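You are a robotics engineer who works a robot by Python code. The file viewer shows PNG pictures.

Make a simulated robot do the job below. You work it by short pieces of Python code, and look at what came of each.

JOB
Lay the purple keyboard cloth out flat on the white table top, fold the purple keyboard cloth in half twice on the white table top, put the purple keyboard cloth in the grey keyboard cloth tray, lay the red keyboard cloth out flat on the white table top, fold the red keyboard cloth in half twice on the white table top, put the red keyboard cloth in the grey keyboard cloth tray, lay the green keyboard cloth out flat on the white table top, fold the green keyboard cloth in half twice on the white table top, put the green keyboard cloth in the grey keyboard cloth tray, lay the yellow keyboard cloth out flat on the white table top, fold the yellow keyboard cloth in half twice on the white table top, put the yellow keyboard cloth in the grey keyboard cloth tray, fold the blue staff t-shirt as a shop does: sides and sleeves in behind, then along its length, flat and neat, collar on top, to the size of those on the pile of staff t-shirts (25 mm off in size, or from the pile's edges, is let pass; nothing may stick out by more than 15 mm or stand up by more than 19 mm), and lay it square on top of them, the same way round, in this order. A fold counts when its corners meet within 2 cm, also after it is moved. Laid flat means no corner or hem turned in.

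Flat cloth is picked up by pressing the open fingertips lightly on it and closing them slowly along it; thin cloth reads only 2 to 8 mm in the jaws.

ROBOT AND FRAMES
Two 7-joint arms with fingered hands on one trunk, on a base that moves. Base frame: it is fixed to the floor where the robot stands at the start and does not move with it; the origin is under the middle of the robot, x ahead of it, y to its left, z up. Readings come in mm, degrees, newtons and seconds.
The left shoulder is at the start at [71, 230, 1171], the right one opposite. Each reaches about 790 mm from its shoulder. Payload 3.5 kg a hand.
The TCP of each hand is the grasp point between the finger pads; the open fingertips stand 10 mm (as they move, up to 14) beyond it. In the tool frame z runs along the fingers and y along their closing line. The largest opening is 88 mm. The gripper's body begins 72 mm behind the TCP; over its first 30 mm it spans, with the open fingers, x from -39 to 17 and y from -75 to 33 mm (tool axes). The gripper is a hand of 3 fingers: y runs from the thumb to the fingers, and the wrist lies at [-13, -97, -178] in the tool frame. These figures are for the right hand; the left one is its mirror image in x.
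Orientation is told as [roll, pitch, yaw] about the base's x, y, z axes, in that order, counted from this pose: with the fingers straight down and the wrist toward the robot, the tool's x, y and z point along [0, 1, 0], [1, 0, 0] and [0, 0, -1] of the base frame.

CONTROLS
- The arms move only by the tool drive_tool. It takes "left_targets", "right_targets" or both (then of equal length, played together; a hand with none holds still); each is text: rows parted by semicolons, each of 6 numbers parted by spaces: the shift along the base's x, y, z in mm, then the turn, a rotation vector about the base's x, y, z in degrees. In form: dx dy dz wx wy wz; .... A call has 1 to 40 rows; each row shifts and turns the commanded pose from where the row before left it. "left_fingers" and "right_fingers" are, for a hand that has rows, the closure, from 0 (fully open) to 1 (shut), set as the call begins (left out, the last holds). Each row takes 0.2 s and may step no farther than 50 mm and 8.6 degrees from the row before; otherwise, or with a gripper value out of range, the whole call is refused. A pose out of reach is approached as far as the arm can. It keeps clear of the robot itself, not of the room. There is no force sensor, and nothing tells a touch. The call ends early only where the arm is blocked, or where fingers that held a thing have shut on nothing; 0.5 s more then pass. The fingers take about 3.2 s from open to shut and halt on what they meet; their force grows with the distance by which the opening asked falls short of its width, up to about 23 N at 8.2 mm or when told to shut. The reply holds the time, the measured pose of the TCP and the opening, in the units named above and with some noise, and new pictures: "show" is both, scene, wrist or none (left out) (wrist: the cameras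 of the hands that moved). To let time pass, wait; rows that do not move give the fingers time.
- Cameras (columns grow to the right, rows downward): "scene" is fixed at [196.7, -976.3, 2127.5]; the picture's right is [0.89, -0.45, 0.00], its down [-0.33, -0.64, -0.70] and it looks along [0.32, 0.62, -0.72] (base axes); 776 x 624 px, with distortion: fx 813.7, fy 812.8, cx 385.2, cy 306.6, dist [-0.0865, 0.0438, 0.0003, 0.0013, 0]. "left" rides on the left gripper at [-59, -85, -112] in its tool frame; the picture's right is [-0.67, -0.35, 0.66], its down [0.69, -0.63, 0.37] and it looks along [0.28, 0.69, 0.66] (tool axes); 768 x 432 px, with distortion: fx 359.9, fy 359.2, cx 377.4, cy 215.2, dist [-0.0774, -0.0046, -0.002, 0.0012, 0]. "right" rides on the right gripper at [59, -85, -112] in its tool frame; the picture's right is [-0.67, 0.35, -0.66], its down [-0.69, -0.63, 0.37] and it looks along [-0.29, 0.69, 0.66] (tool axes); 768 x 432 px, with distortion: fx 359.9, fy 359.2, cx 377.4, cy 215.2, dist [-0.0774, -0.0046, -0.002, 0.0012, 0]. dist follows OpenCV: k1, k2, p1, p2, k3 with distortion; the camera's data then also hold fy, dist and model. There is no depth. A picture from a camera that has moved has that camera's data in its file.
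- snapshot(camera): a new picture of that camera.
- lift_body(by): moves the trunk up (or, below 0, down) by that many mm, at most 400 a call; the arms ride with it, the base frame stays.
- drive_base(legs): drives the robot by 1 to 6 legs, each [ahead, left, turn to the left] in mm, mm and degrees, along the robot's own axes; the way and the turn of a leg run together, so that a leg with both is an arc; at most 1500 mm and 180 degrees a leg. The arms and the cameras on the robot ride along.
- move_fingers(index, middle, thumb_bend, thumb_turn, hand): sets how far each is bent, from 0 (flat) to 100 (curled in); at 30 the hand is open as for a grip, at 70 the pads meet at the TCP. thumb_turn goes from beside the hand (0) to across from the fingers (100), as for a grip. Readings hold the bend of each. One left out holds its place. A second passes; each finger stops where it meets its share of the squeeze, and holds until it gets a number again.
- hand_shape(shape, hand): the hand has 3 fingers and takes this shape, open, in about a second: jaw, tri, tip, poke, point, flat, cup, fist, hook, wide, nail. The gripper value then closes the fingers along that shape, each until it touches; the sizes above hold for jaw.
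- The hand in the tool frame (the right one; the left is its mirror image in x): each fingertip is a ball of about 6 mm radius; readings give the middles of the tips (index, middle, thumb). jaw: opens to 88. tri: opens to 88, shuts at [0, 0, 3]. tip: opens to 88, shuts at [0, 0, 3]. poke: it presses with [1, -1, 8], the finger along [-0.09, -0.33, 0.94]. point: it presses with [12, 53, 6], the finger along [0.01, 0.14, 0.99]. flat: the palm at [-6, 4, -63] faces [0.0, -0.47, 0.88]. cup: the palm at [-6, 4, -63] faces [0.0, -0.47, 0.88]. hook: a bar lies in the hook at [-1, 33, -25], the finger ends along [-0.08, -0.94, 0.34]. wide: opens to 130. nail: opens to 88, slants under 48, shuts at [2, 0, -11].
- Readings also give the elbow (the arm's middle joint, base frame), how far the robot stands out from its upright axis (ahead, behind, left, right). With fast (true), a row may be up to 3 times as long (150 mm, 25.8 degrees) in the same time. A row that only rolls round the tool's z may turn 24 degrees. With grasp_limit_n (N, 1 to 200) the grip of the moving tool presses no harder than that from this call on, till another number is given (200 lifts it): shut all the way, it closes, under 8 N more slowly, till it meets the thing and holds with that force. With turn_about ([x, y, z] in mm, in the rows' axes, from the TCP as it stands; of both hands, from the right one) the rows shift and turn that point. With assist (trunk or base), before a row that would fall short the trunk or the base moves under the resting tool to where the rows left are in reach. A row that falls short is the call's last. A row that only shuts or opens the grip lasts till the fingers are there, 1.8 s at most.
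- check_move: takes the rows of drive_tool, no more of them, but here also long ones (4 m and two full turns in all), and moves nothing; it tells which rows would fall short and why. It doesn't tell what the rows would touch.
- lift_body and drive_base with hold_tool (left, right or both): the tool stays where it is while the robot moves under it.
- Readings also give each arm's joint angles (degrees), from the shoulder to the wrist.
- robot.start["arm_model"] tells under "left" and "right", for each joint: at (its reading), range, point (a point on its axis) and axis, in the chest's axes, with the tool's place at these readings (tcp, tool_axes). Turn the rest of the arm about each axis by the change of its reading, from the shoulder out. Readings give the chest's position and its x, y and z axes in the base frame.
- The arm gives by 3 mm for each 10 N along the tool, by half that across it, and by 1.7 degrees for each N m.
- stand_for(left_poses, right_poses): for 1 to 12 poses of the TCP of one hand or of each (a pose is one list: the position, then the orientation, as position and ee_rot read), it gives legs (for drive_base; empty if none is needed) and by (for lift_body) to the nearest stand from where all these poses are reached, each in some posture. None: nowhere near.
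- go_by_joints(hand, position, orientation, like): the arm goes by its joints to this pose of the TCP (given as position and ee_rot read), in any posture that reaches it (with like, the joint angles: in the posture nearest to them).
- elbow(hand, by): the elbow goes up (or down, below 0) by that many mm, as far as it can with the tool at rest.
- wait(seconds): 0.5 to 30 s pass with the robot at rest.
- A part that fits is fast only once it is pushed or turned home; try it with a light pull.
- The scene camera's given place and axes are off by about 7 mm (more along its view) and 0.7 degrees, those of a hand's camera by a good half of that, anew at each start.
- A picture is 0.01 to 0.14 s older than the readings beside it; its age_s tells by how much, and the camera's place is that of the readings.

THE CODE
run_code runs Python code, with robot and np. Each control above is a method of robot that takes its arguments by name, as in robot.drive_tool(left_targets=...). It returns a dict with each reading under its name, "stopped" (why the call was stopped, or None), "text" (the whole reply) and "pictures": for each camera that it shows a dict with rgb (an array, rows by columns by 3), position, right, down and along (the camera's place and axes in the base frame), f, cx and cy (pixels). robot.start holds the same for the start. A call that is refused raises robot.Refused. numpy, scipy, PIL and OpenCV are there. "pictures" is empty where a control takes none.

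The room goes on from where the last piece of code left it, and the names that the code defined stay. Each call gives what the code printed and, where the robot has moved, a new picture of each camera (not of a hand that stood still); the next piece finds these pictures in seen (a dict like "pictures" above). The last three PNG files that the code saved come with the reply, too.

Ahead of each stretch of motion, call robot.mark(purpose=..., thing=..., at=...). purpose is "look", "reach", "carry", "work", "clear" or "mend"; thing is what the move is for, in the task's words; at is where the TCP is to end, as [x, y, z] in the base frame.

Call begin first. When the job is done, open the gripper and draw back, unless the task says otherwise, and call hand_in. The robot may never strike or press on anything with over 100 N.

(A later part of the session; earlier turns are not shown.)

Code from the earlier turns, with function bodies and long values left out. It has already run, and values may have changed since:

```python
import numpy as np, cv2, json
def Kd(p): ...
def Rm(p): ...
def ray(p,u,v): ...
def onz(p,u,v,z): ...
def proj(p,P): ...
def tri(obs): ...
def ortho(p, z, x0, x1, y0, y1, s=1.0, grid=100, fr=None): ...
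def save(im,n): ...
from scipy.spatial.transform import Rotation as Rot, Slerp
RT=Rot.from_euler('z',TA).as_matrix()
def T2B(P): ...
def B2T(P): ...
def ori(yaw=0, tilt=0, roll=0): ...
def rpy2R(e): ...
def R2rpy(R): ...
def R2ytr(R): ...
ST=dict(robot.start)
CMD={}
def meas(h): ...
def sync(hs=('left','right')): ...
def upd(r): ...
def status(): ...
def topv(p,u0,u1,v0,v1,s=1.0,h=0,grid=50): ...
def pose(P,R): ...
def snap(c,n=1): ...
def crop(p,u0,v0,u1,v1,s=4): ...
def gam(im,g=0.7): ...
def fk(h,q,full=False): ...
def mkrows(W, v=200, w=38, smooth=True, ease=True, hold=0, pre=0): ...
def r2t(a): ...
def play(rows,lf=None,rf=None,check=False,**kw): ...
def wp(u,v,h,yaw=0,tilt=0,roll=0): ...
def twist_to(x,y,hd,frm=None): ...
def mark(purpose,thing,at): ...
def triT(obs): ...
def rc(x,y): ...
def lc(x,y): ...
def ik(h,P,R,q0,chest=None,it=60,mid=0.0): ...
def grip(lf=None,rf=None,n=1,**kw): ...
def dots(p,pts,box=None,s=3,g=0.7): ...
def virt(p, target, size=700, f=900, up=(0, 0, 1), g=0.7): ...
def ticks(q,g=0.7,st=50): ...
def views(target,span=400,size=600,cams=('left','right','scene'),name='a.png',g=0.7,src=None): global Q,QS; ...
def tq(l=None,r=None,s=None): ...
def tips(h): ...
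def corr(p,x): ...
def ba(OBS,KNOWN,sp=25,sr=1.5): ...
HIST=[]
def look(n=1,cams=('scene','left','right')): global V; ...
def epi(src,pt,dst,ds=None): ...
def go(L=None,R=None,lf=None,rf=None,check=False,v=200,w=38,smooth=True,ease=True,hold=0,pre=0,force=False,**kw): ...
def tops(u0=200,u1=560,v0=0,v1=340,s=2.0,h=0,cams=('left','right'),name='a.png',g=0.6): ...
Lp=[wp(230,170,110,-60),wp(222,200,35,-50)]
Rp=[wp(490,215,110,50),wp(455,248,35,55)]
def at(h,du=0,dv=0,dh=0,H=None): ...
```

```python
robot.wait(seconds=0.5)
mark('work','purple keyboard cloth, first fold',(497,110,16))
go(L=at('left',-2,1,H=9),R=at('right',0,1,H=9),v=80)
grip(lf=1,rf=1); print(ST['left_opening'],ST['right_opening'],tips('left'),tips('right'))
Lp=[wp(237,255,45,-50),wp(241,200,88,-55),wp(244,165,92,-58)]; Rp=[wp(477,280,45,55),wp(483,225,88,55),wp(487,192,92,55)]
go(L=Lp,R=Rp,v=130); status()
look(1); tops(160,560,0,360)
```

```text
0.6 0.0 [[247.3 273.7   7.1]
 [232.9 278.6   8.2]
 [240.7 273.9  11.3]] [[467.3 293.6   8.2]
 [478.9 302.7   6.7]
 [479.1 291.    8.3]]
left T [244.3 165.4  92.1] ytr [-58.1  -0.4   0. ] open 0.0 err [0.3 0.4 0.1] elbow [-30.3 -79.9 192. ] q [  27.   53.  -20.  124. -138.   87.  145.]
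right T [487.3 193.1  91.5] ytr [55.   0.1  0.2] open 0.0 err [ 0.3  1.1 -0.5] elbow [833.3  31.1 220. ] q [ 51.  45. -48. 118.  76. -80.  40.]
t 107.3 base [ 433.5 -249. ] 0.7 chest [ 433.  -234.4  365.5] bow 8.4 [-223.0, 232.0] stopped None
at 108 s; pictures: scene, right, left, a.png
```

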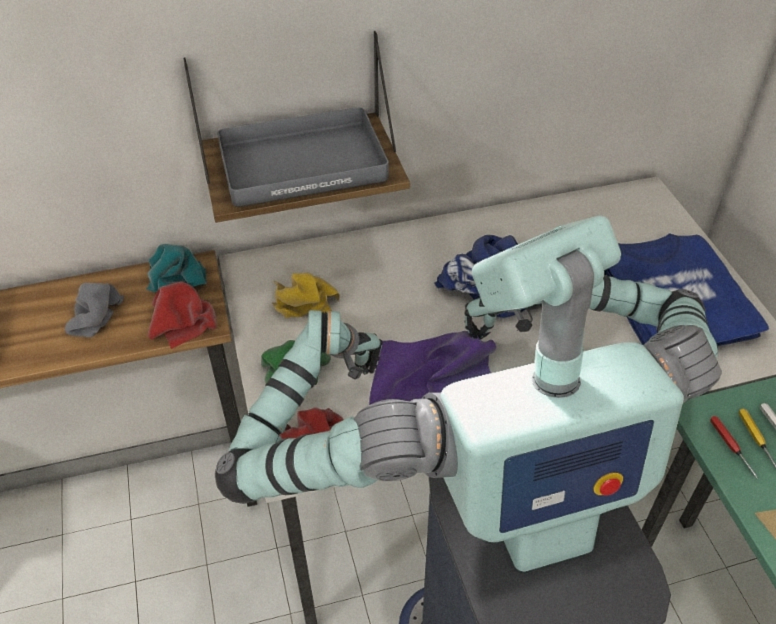

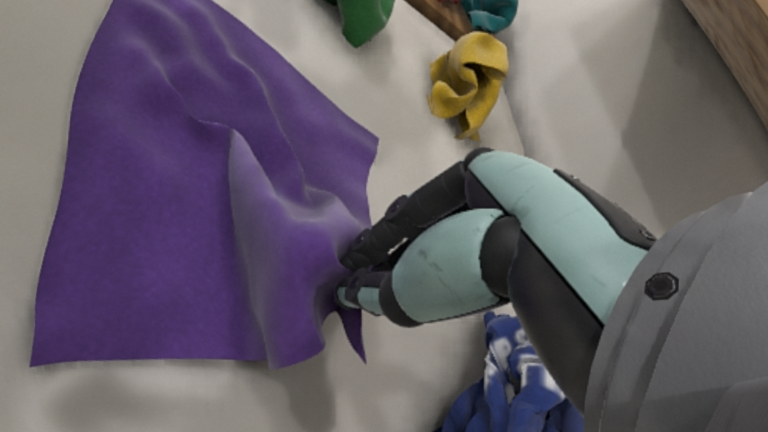

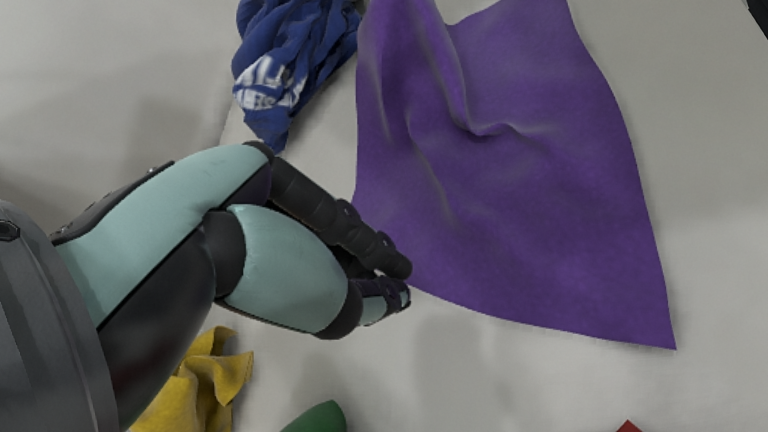

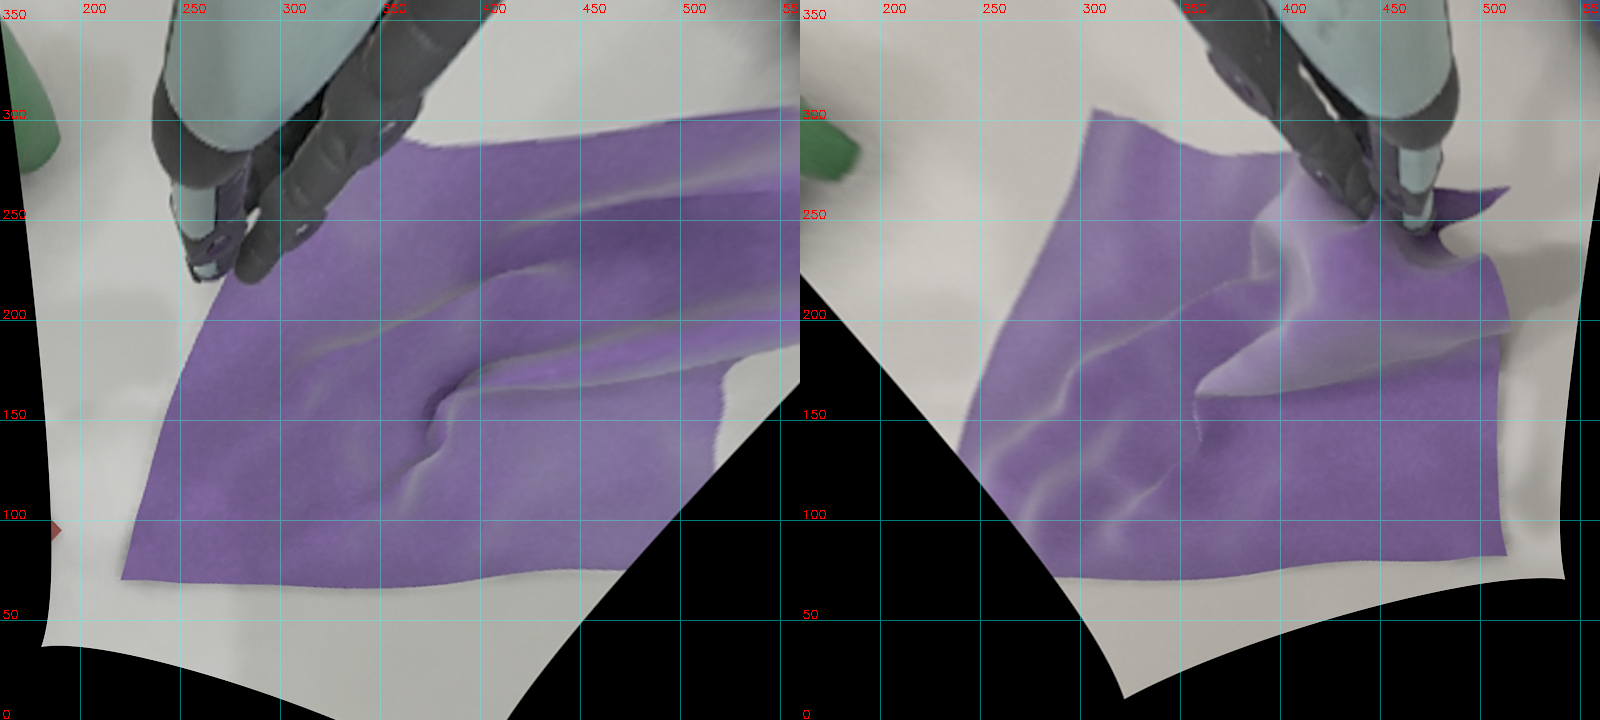

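```python
mark('mend','far left corner of the purple keyboard cloth',(317,272,8))
go(L=[wp(290,240,80,-66,1.5),wp(317,272,30,-70,1.5)],lf=0.52,hold=1)
print(ST['left_fingertips'])
go(L=at('left',H=8.5),v=80); print(tips('left'),ST['left_opening'])
look(1); tops(220,420,180,360,s=3,cams=('left',),name='b.png')
grip(lf=1); print(tips('left'),ST['left_opening'])
go(L=wp(295,255,50,-66,0),v=100); status()
look(1); tops(160,560,0,360)
```

```text
[[-4.4, 27.7, 4.0], [9.7, 27.3, 3.0], [0.6, -27.8, 3.5]]
[[345.4 277.6   7.2]
 [340.2 290.7   8.2]
 [291.6 263.3   6.5]] 42.4
[[319.5 267.8   8.6]
 [314.1 281.6   7.3]
 [308.9 270.5   7.6]] 0.0
left T [295.3 255.2  50.2] ytr [-66.    0.1   0.1] open 0.0 err [0.3 0.2 0.2] elbow [ 34.8  -5.  183. ] q [  42.   40.  -31.   97. -135.   82.  130.]
right T [487.5 193.3  91.5] ytr [55.   0.   0.2] open 0.0 err [ 0.5  1.3 -0.5] elbow [833.3  31.1 220. ] q [ 51.  45. -48. 118.  76. -80.  40.]
t 113.7 base [ 433.5 -249. ] 0.7 chest [ 433.3 -233.9  365.5] bow 8.4 [-223.0, 232.0] stopped None
at 114 s; pictures: scene, left, b.png, a.png
```

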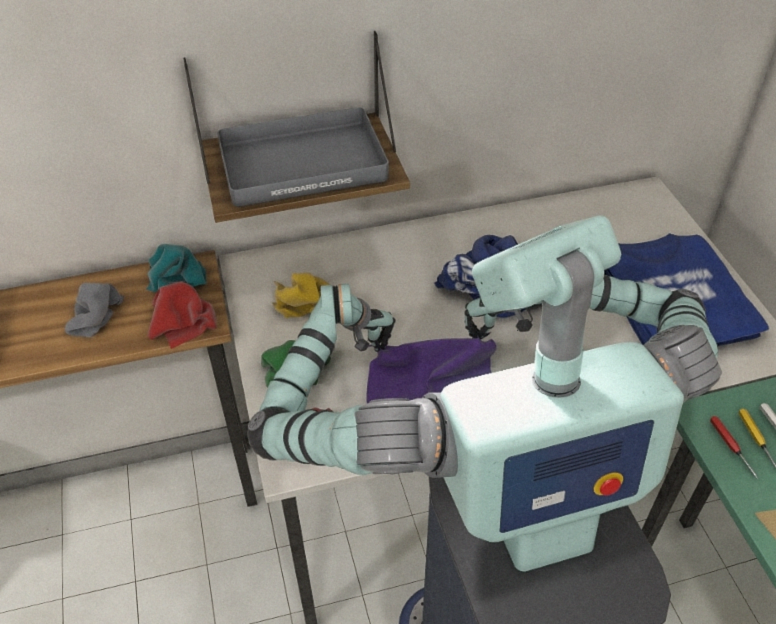

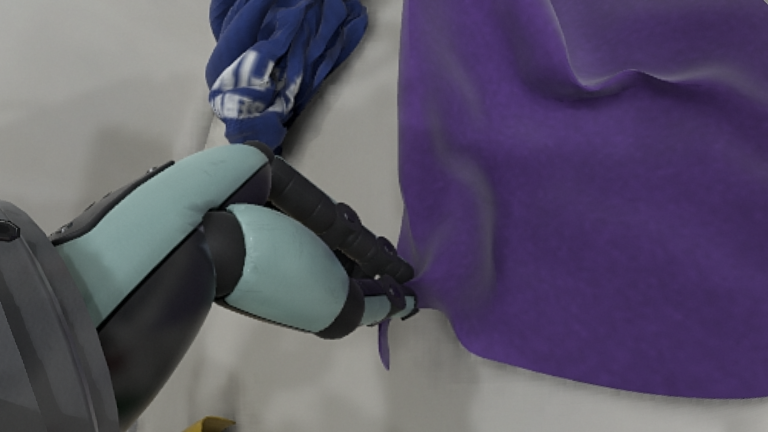

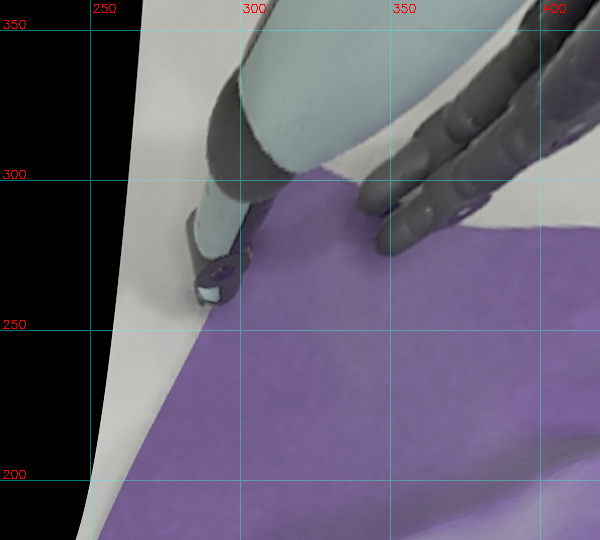

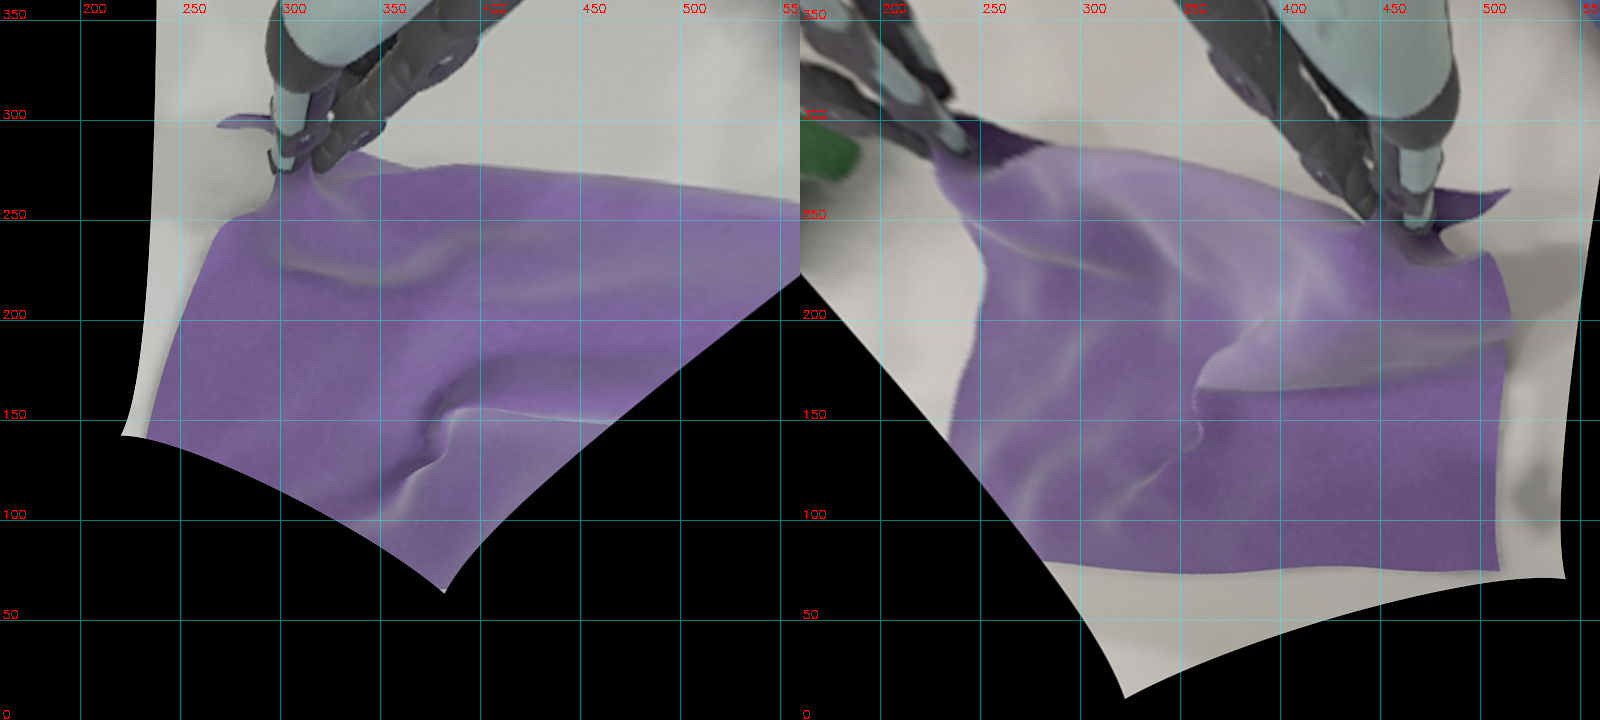

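```python
mark('work','purple keyboard cloth, first fold',(487,110,18))
go(L=wp(243,295,45,-58),R=wp(489,297,45,55),v=130)
look(1); tops(160,560,100,360,name='b.png')
Lp=[wp(243,245,95,-58),wp(243,190,116,-58),wp(243,150,105,-60)]; Rp=[wp(489,247,95,55),wp(489,192,116,55),wp(489,152,105,57)]
go(L=Lp,R=Rp,v=130); status()
look(1); tops(160,560,0,360)
```

```text
left T [244.9 150.8 105.4] ytr [-59.9  -0.    0. ] open 0.0 err [1.9 0.8 0.4] elbow [-38.7 -83.7 201. ] q [  26.   55.  -19.  127. -136.   87.  145.]
right T [486.7 153.8 104.6] ytr [56.6  0.4  0.2] open 0.0 err [-2.3  1.8 -0.4] elbow [844.9  24.3 226. ] q [ 50.  48. -49. 127.  76. -82.  46.]
t 117.6 base [ 433.5 -249. ] 0.7 chest [ 433.1 -234.8  366.3] bow 8.3 [-223.0, 232.0] stopped None
at 118 s; pictures: scene, right, left, b.png, a.png
```

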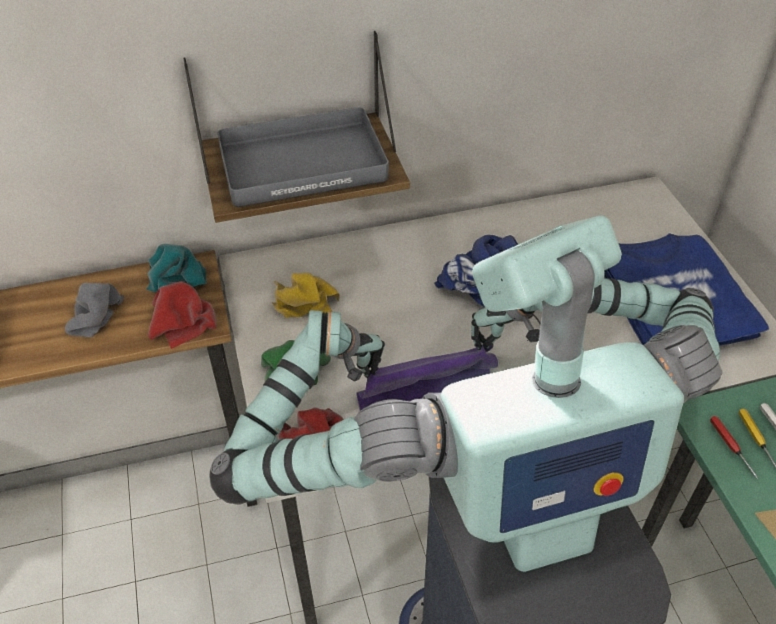

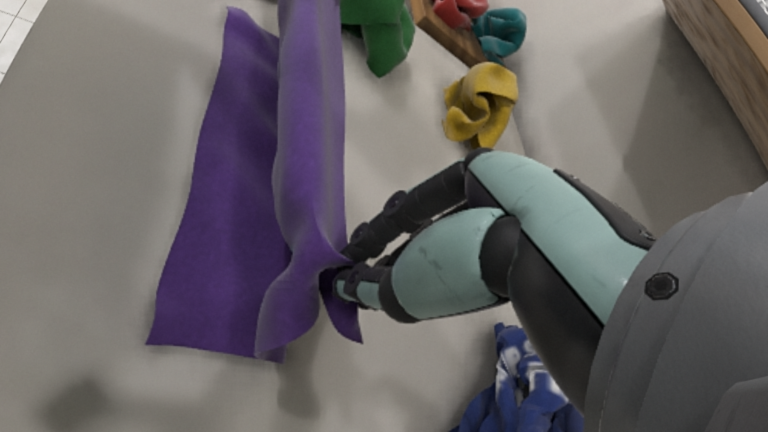

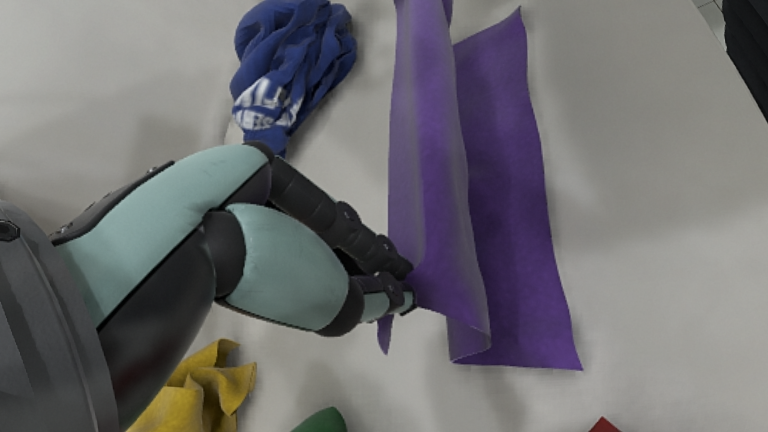

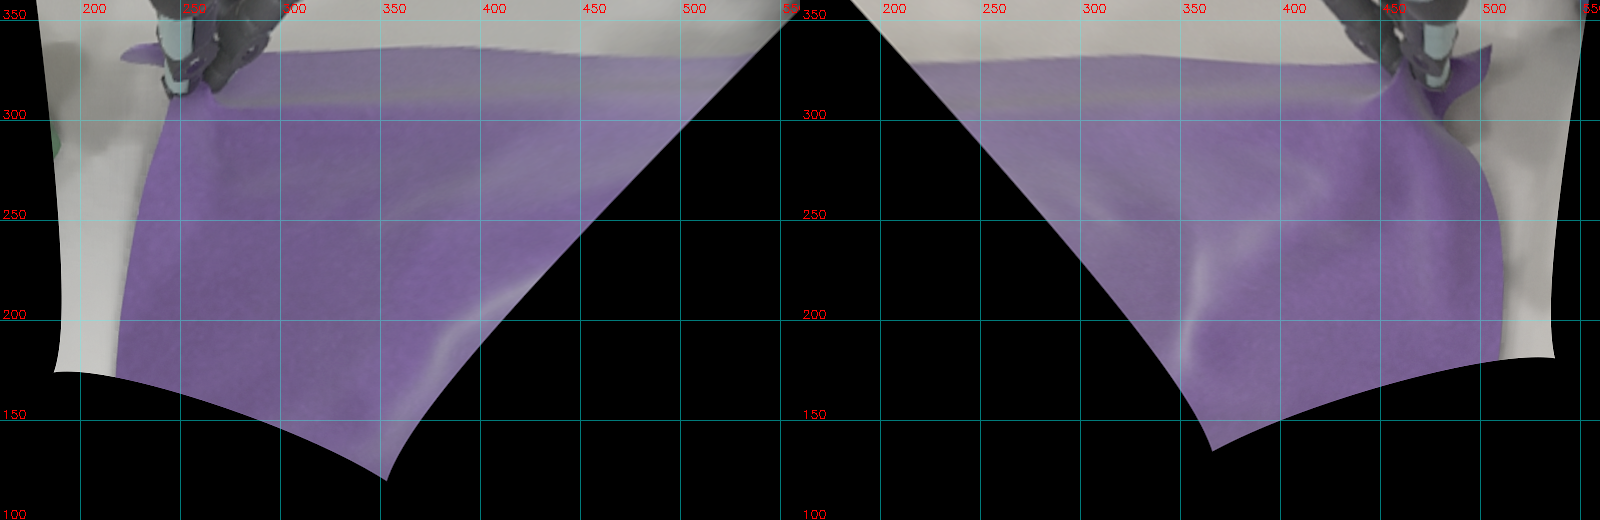

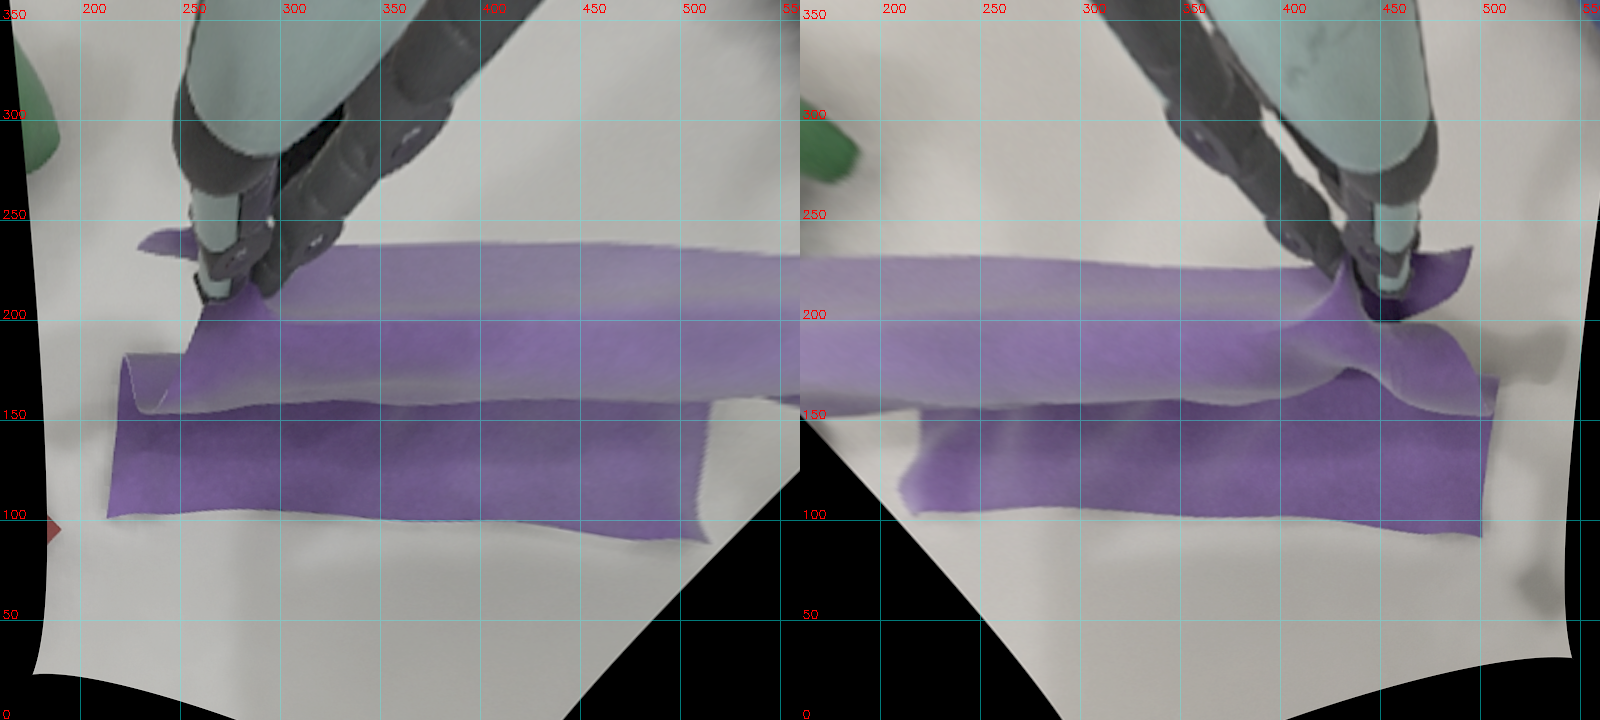

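```python
def lean(w_,au=0,av=0):
    # au>0: fingers swing toward +v ; av>0: fingers swing toward +u
    M=Rot.from_rotvec(RT@np.radians([au,-av,0])).as_matrix(); return (w_[0],M@w_[1])
Lp=[wp(246,215,92,-65),wp(246,255,62,-70)]; Rp=[wp(484,212,92,62),wp(484,250,62,68)]
go(L=Lp,R=Rp,v=130)
Lp=[lean(wp(245,210,58,-72),15),lean(wp(243,165,38,-72),30)]; Rp=[lean(wp(483,204,58,70),15),lean(wp(480,157,38,70),30)]
go(L=Lp,R=Rp,v=110); status()
look(1); tops(160,560,40,320,cams=('left','right','scene'),s=1.6)
```

```text
left T [243.8 166.3  37.6] ytr [-74.2   8.8  28.9] open 0.0 err [ 0.8  1.3 -0.4] elbow [ -23.1 -168.3  151. ] q [   8.   48.  -20.  127. -145.   56.  123.]
right T [478.7 158.6  37.7] ytr [ 72.3  10.  -28. ] open 0.0 err [-1.3  1.6 -0.3] elbow [837.  -60.1 141. ] q [ 29.  40. -50. 128.  33. -64.  14.]
t 121.5 base [ 433.5 -249. ] 0.7 chest [ 433.  -235.3  365.4] bow 8.3 [-223.0, 232.0] stopped None
at 122 s; pictures: scene, right, left, a.png
```

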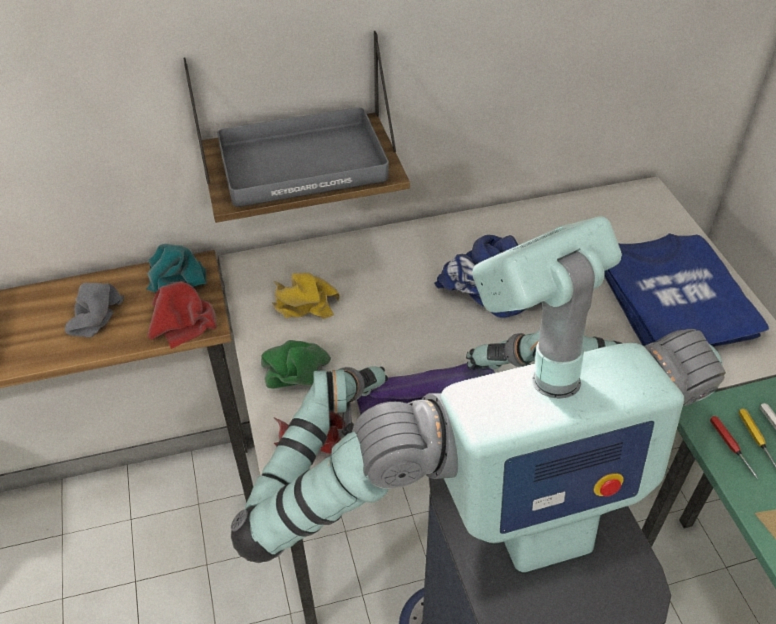

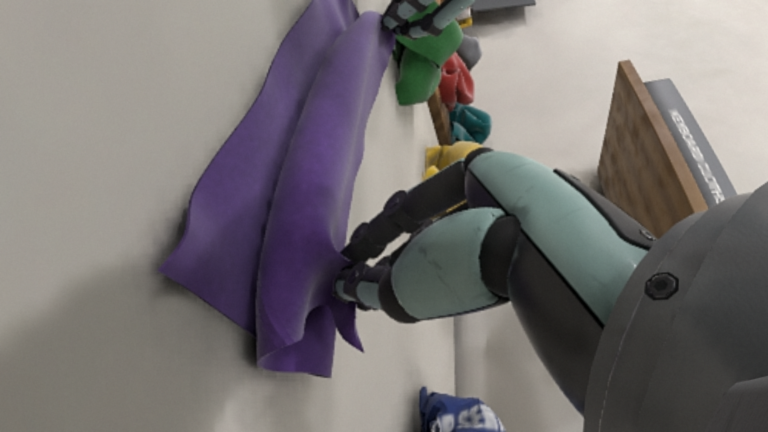

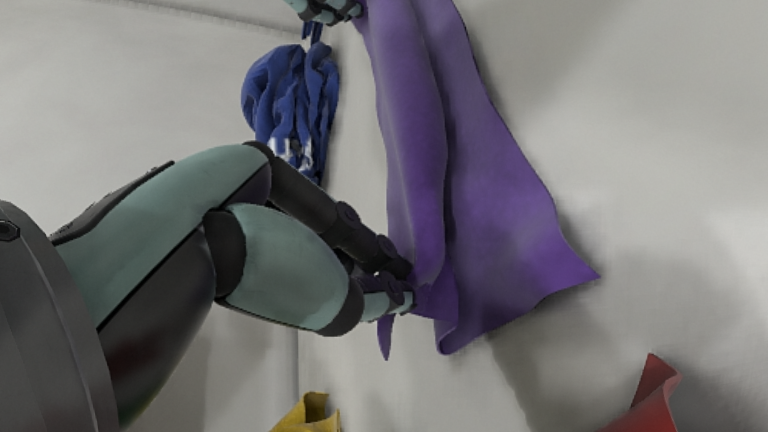

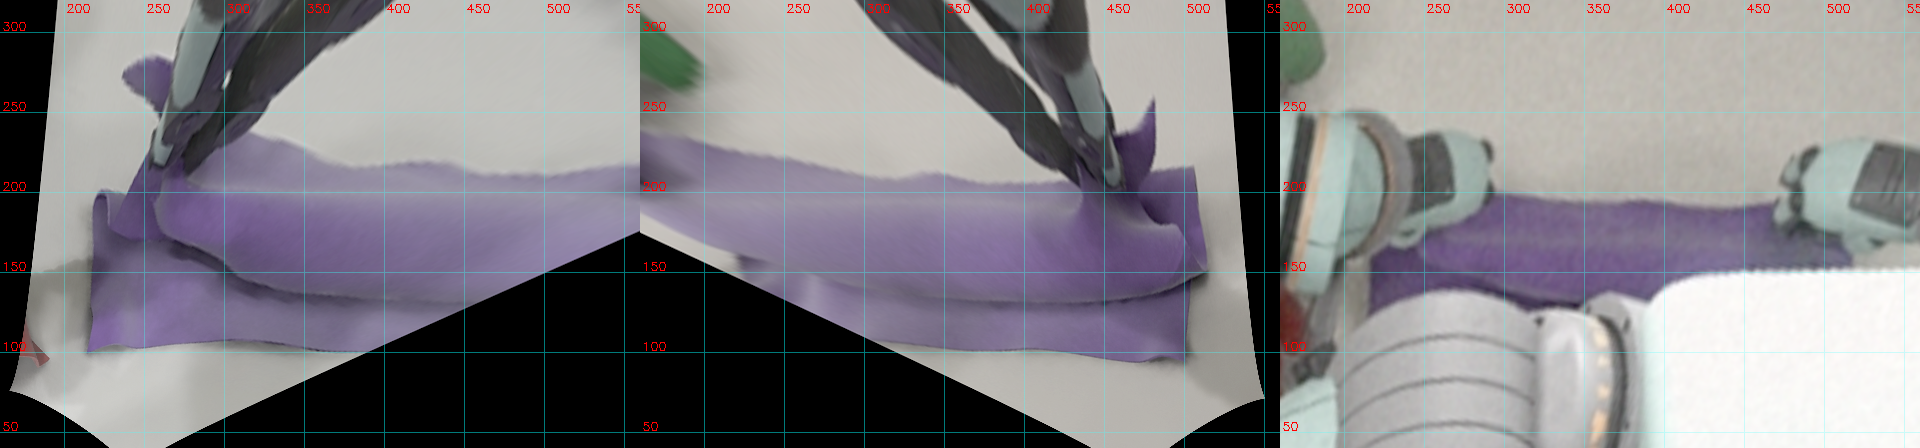

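```python
go(L=[lean(wp(245,195,80,-72),33),lean(wp(246,240,96,-72),35)],R=[lean(wp(481,188,80,70),33),lean(wp(483,232,96,70),35)],v=120)
look(1); views((250,180,40),200,cams=('left',),name='b.png'); im1=ticks(Q['left']); views((490,180,40),200,cams=('right',)); save(np.hstack([im1,ticks(Q['right'])]),'b.png')
arc=[(205,90),(175,68),(155,42)]
go(L=[lean(wp(243,v_+4,h_,-72),35) for v_,h_ in arc],R=[lean(wp(479,v_-4,h_,70),35) for v_,h_ in arc],v=100); status()
look(1); tops(160,560,40,320,cams=('left','right','scene'),s=1.6)
```

```text
left T [243.7 159.8  41.8] ytr [-74.7  10.3  33.6] open 0.0 err [ 0.7  0.8 -0.2] elbow [ -19.6 -190.   146. ] q [   3.   47.  -18.  129. -148.   52.  122.]
right T [478.4 152.7  41.4] ytr [ 73.1  11.4 -33. ] open 0.0 err [-0.6  1.7 -0.6] elbow [836.3 -76.6 132. ] q [ 25.  40. -50. 130.  25. -63.  14.]
t 125.1 base [ 433.5 -249. ] 0.7 chest [ 433.  -235.6  365.6] bow 8.3 [-223.0, 232.0] stopped None
at 125 s; pictures: scene, right, left, b.png, a.png
```

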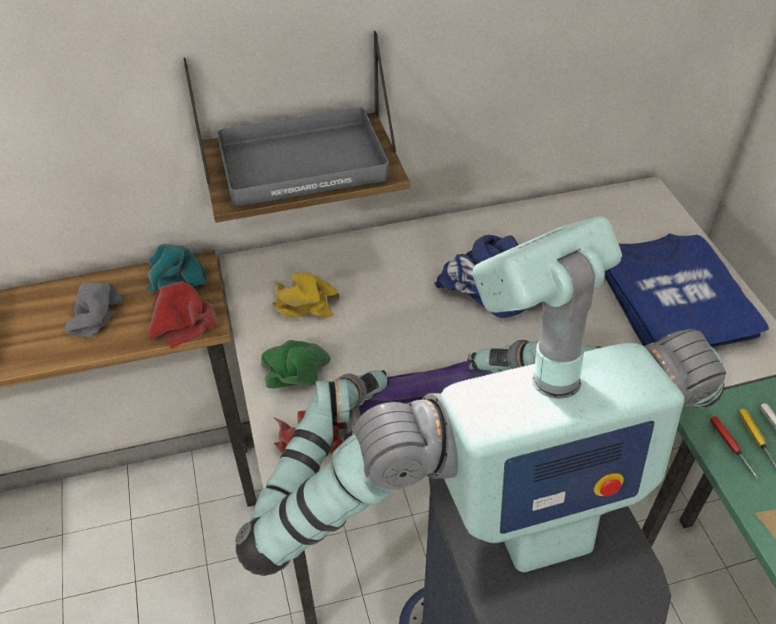

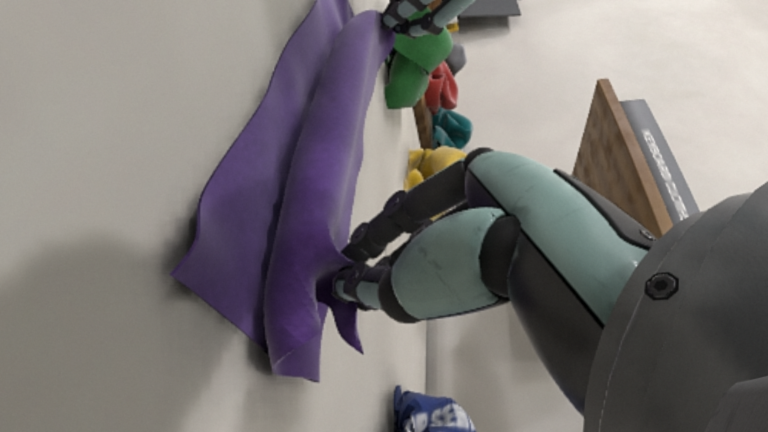

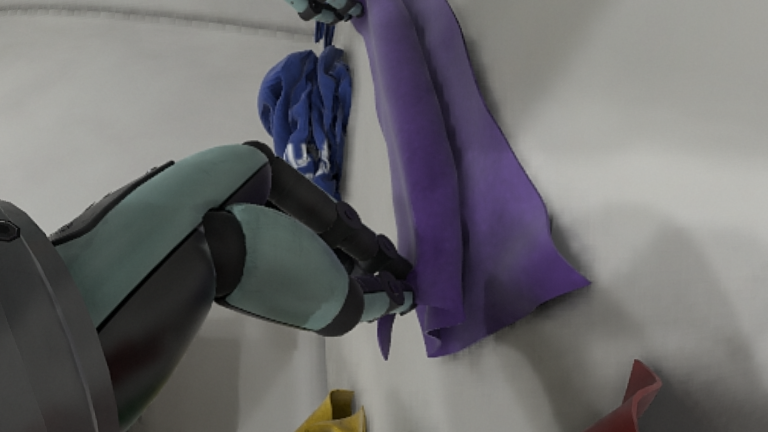

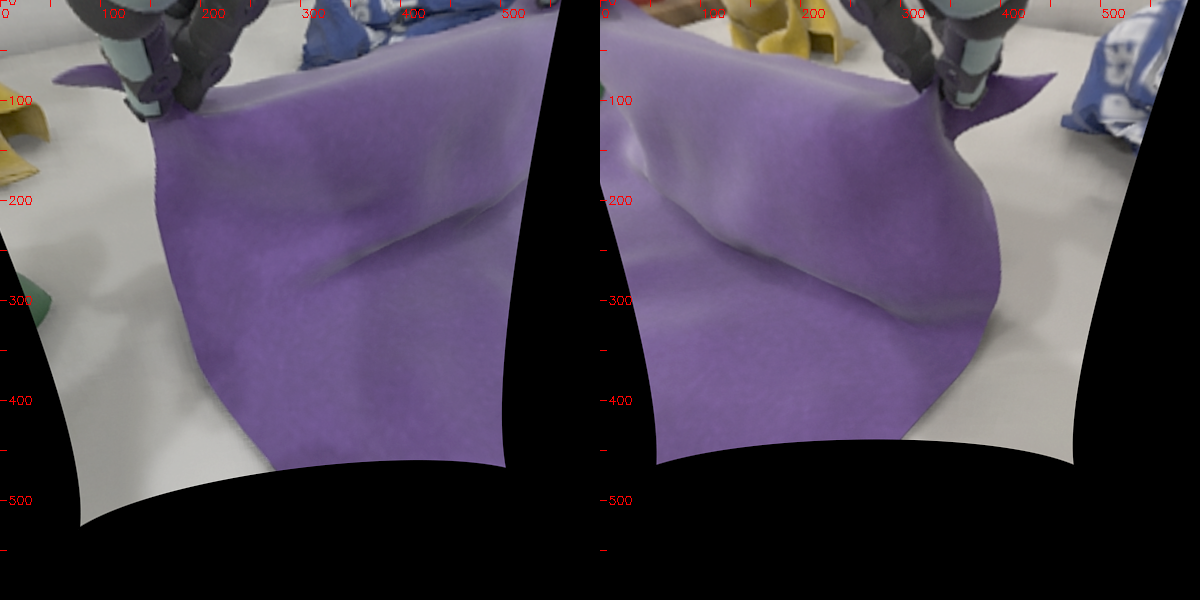

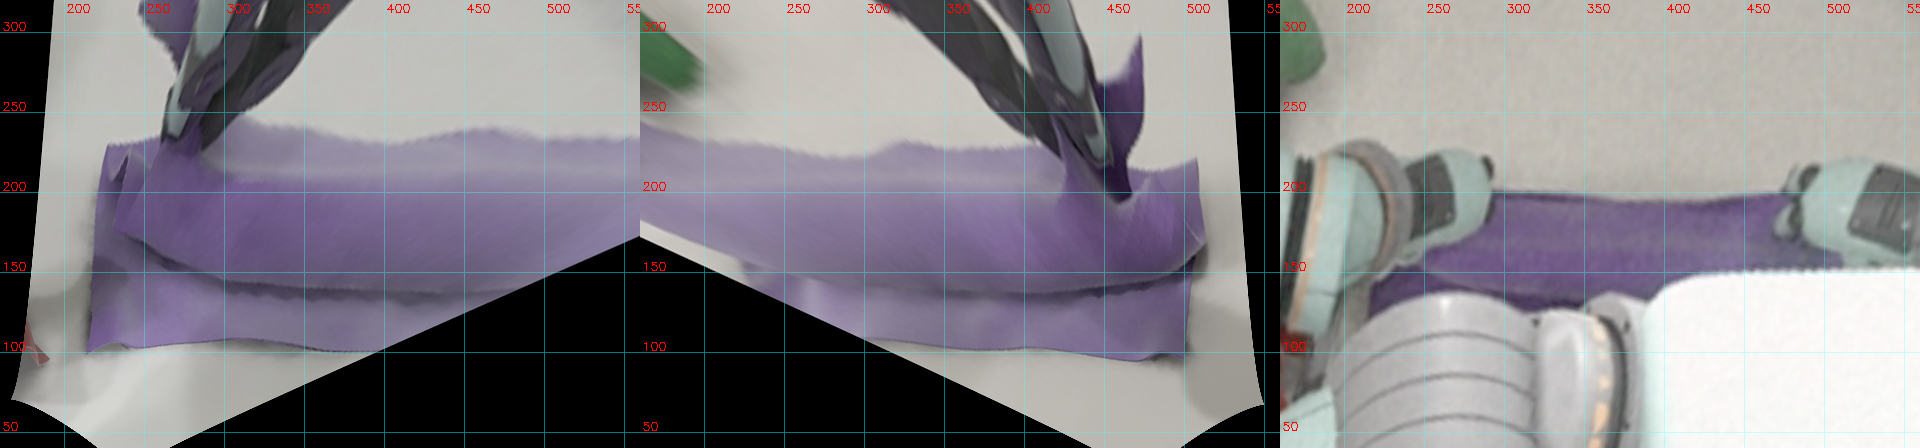

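```python
go(L=lean(wp(242,134,36,-72),36),R=lean(wp(478,126,36,70),36),v=80); status()
look(1); views((250,150,20),160,cams=('left',)); im1=ticks(Q['left']); views((480,150,20),160,cams=('right',)); save(np.hstack([im1,ticks(Q['right'])]),'b.png')
tops(160,560,40,320,cams=('left','right','scene'),s=1.6)
```

```text
left T [242.8 135.   35.4] ytr [-75.2  10.6  34.5] open 0.0 err [ 0.8  1.  -0.6] elbow [ -19.7 -218.6  147. ] q [  -2.   46.  -18.  132. -149.   49.  121.]
right T [476.9 127.1  35.5] ytr [ 73.3  11.5 -33.8] open 0.0 err [-1.1  1.1 -0.5] elbow [835.9 -99.1 122. ] q [ 21.  39. -52. 132.  20. -64.  14.]
t 126.2 base [ 433.5 -249. ] 0.7 chest [ 433.  -235.9  365.6] bow 8.3 [-223.0, 232.0] stopped None
at 126 s; pictures: scene, right, left, b.png, a.png
```

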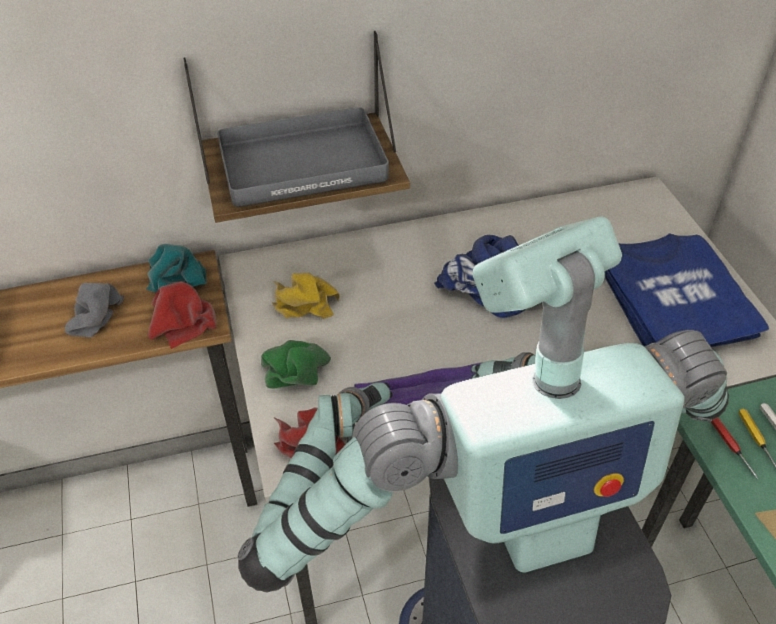

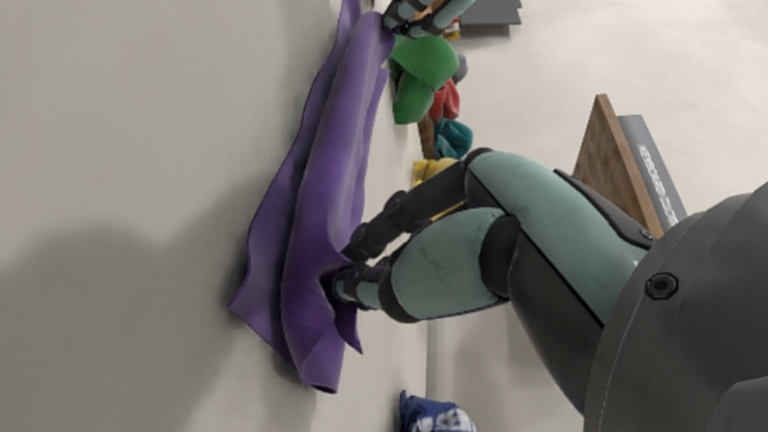

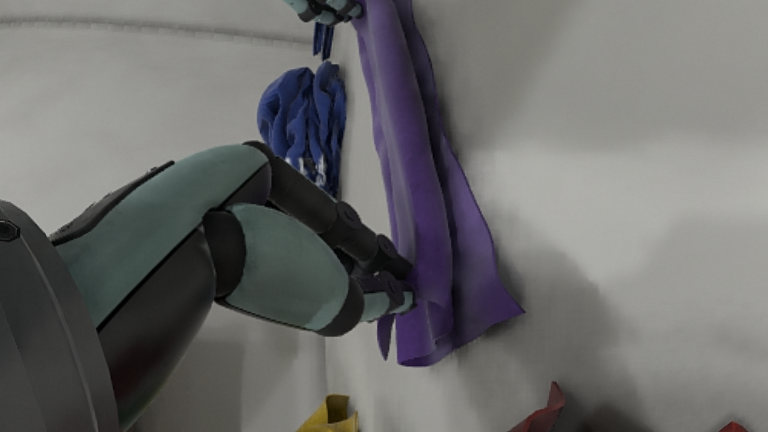

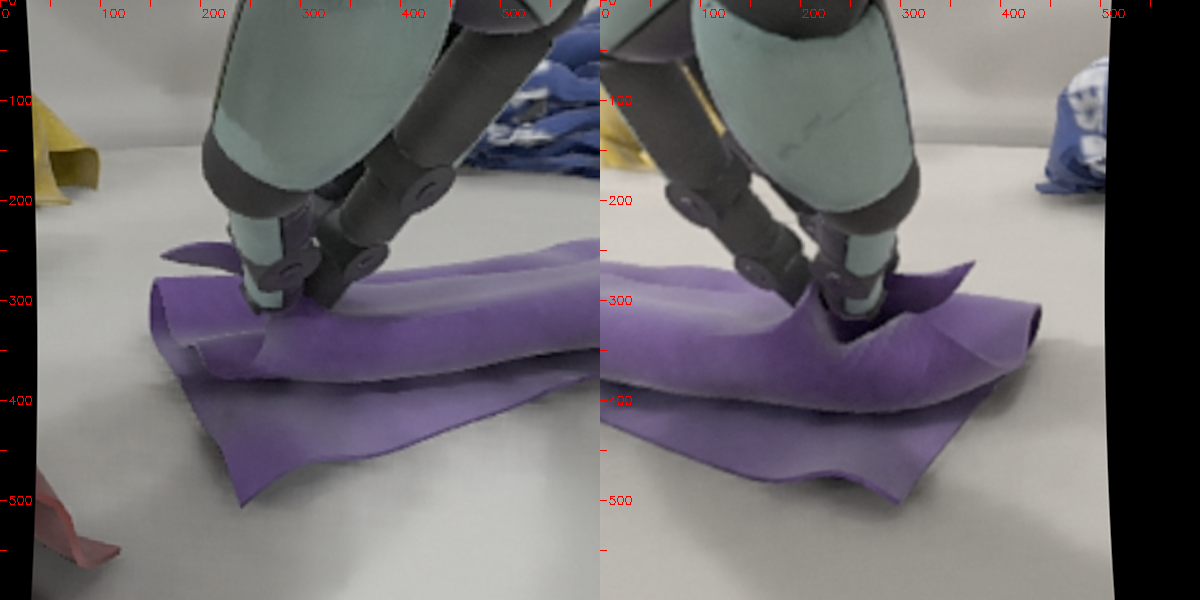

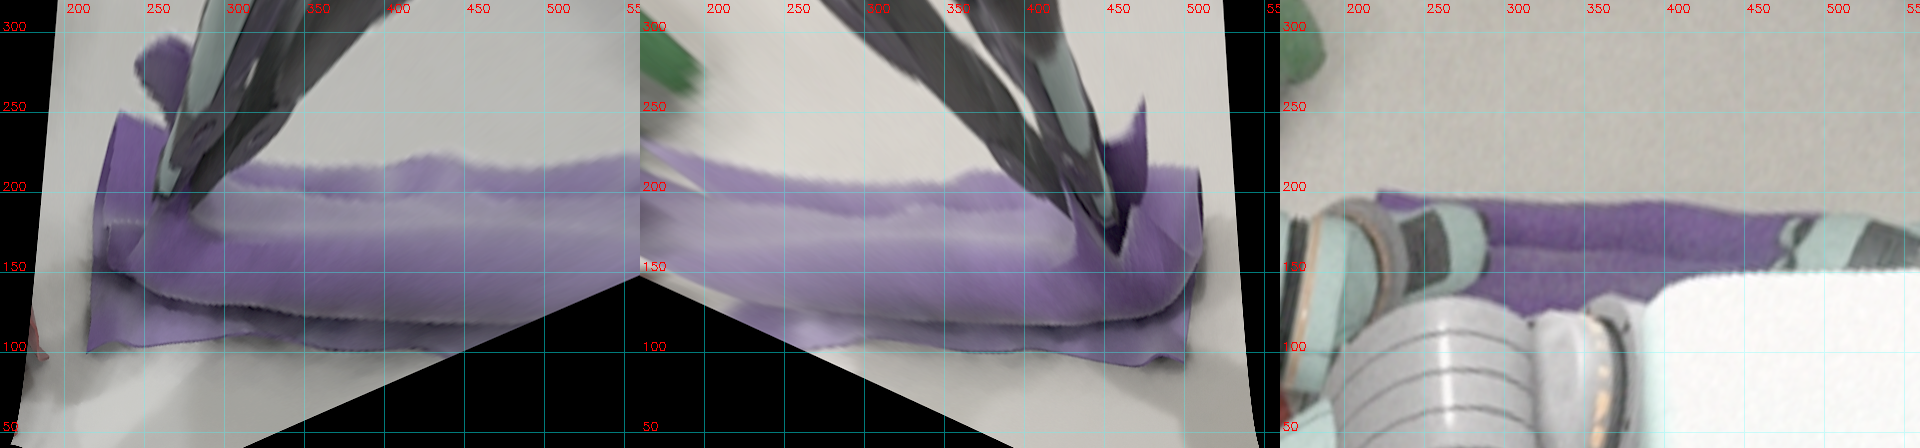

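```python
H_=HIST[-3]
save(np.hstack([gam(topv(H_[c],160,560,100,320,1.6,4),0.6) for c in('left','right','scene')]),'a.png')
views((230,170,15),140,cams=('left','scene'),size=500); im1=np.hstack([ticks(Q['left']),ticks(Q['scene'])]); Q1=dict(Q)
views((490,170,15),140,cams=('right','left'),size=500); save(np.vstack([im1,np.hstack([ticks(Q['right']),ticks(Q['left'])])]),'b.png')
```

```text
at 126 s; pictures: a.png, b.png
```

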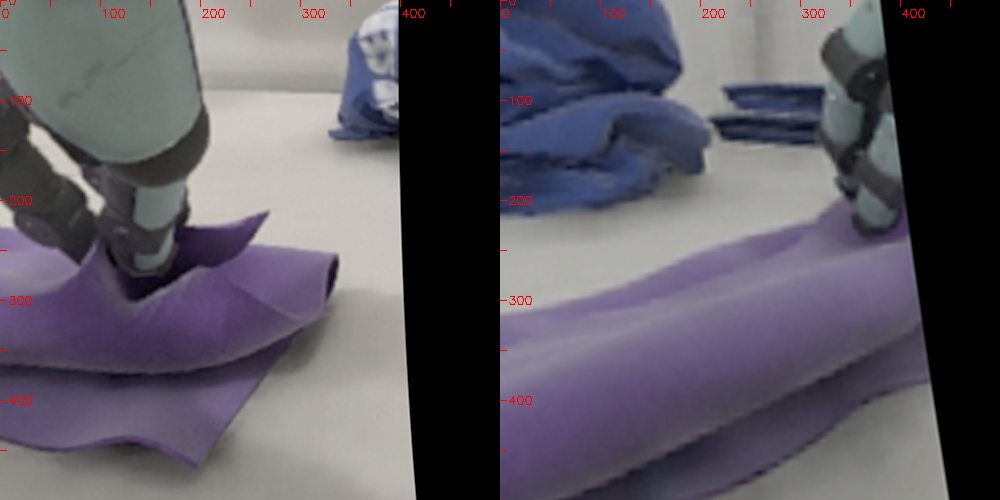

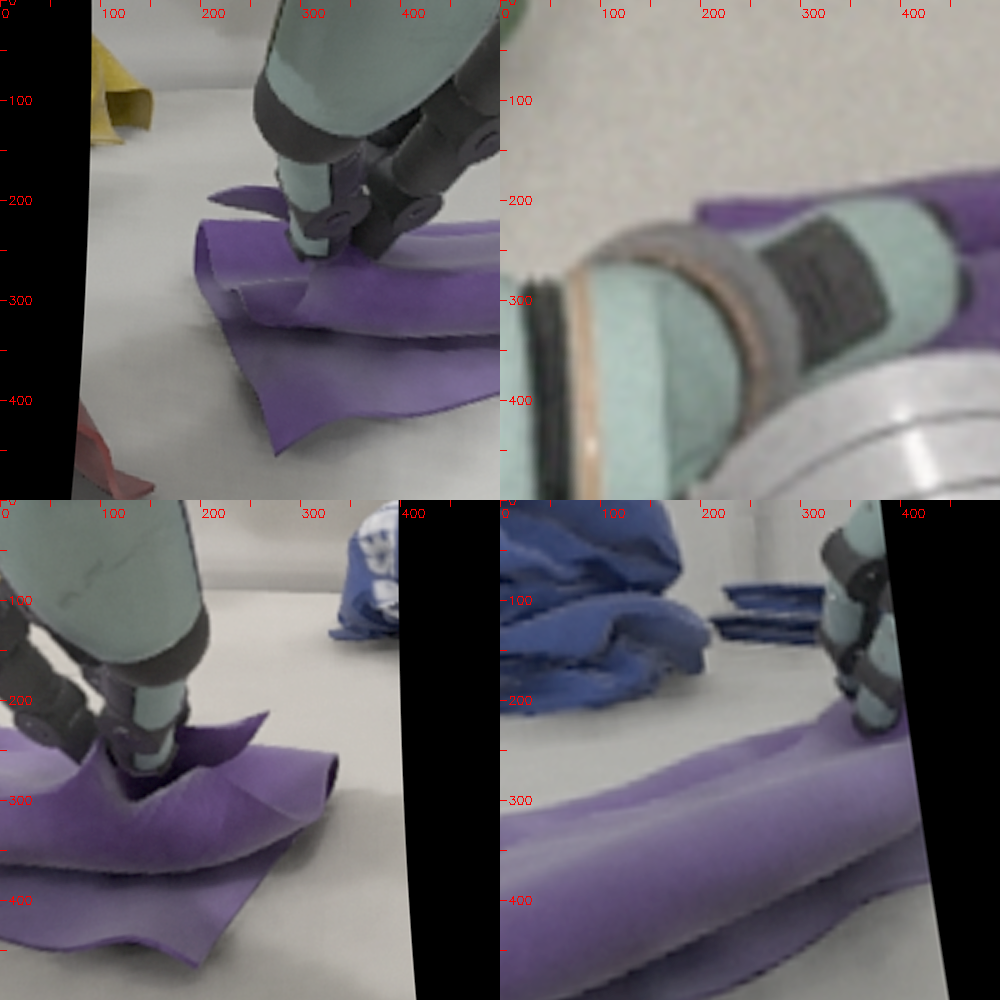

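```python
go(L=lean(wp(242,118,38,-72),36),R=lean(wp(478,110,38,70),36),v=80)
grip(lf=0.55,rf=0.55)
look(1); views((250,130,20),160,cams=('left',)); im1=ticks(Q['left']); views((480,130,20),160,cams=('right',)); save(np.hstack([im1,ticks(Q['right'])]),'b.png'); status()
```

```text
left T [242.6 118.9  37.6] ytr [-75.3  10.5  34.5] open 39.9 err [ 0.6  0.9 -0.4] elbow [ -23.1 -231.6  151. ] q [  -5.   47.  -18.  135. -150.   48.  122.]
right T [478.7 110.9  37.7] ytr [ 73.3  11.4 -33.9] open 39.0 err [ 0.7  0.9 -0.3] elbow [ 838.4 -110.9  120. ] q [ 19.  39. -53. 135.  18. -65.  14.]
t 128.5 base [ 433.5 -249. ] 0.7 chest [ 433.  -235.9  365.5] bow 8.3 [-223.0, 232.0] stopped None
at 129 s; pictures: scene, right, left, a.png, b.png
```

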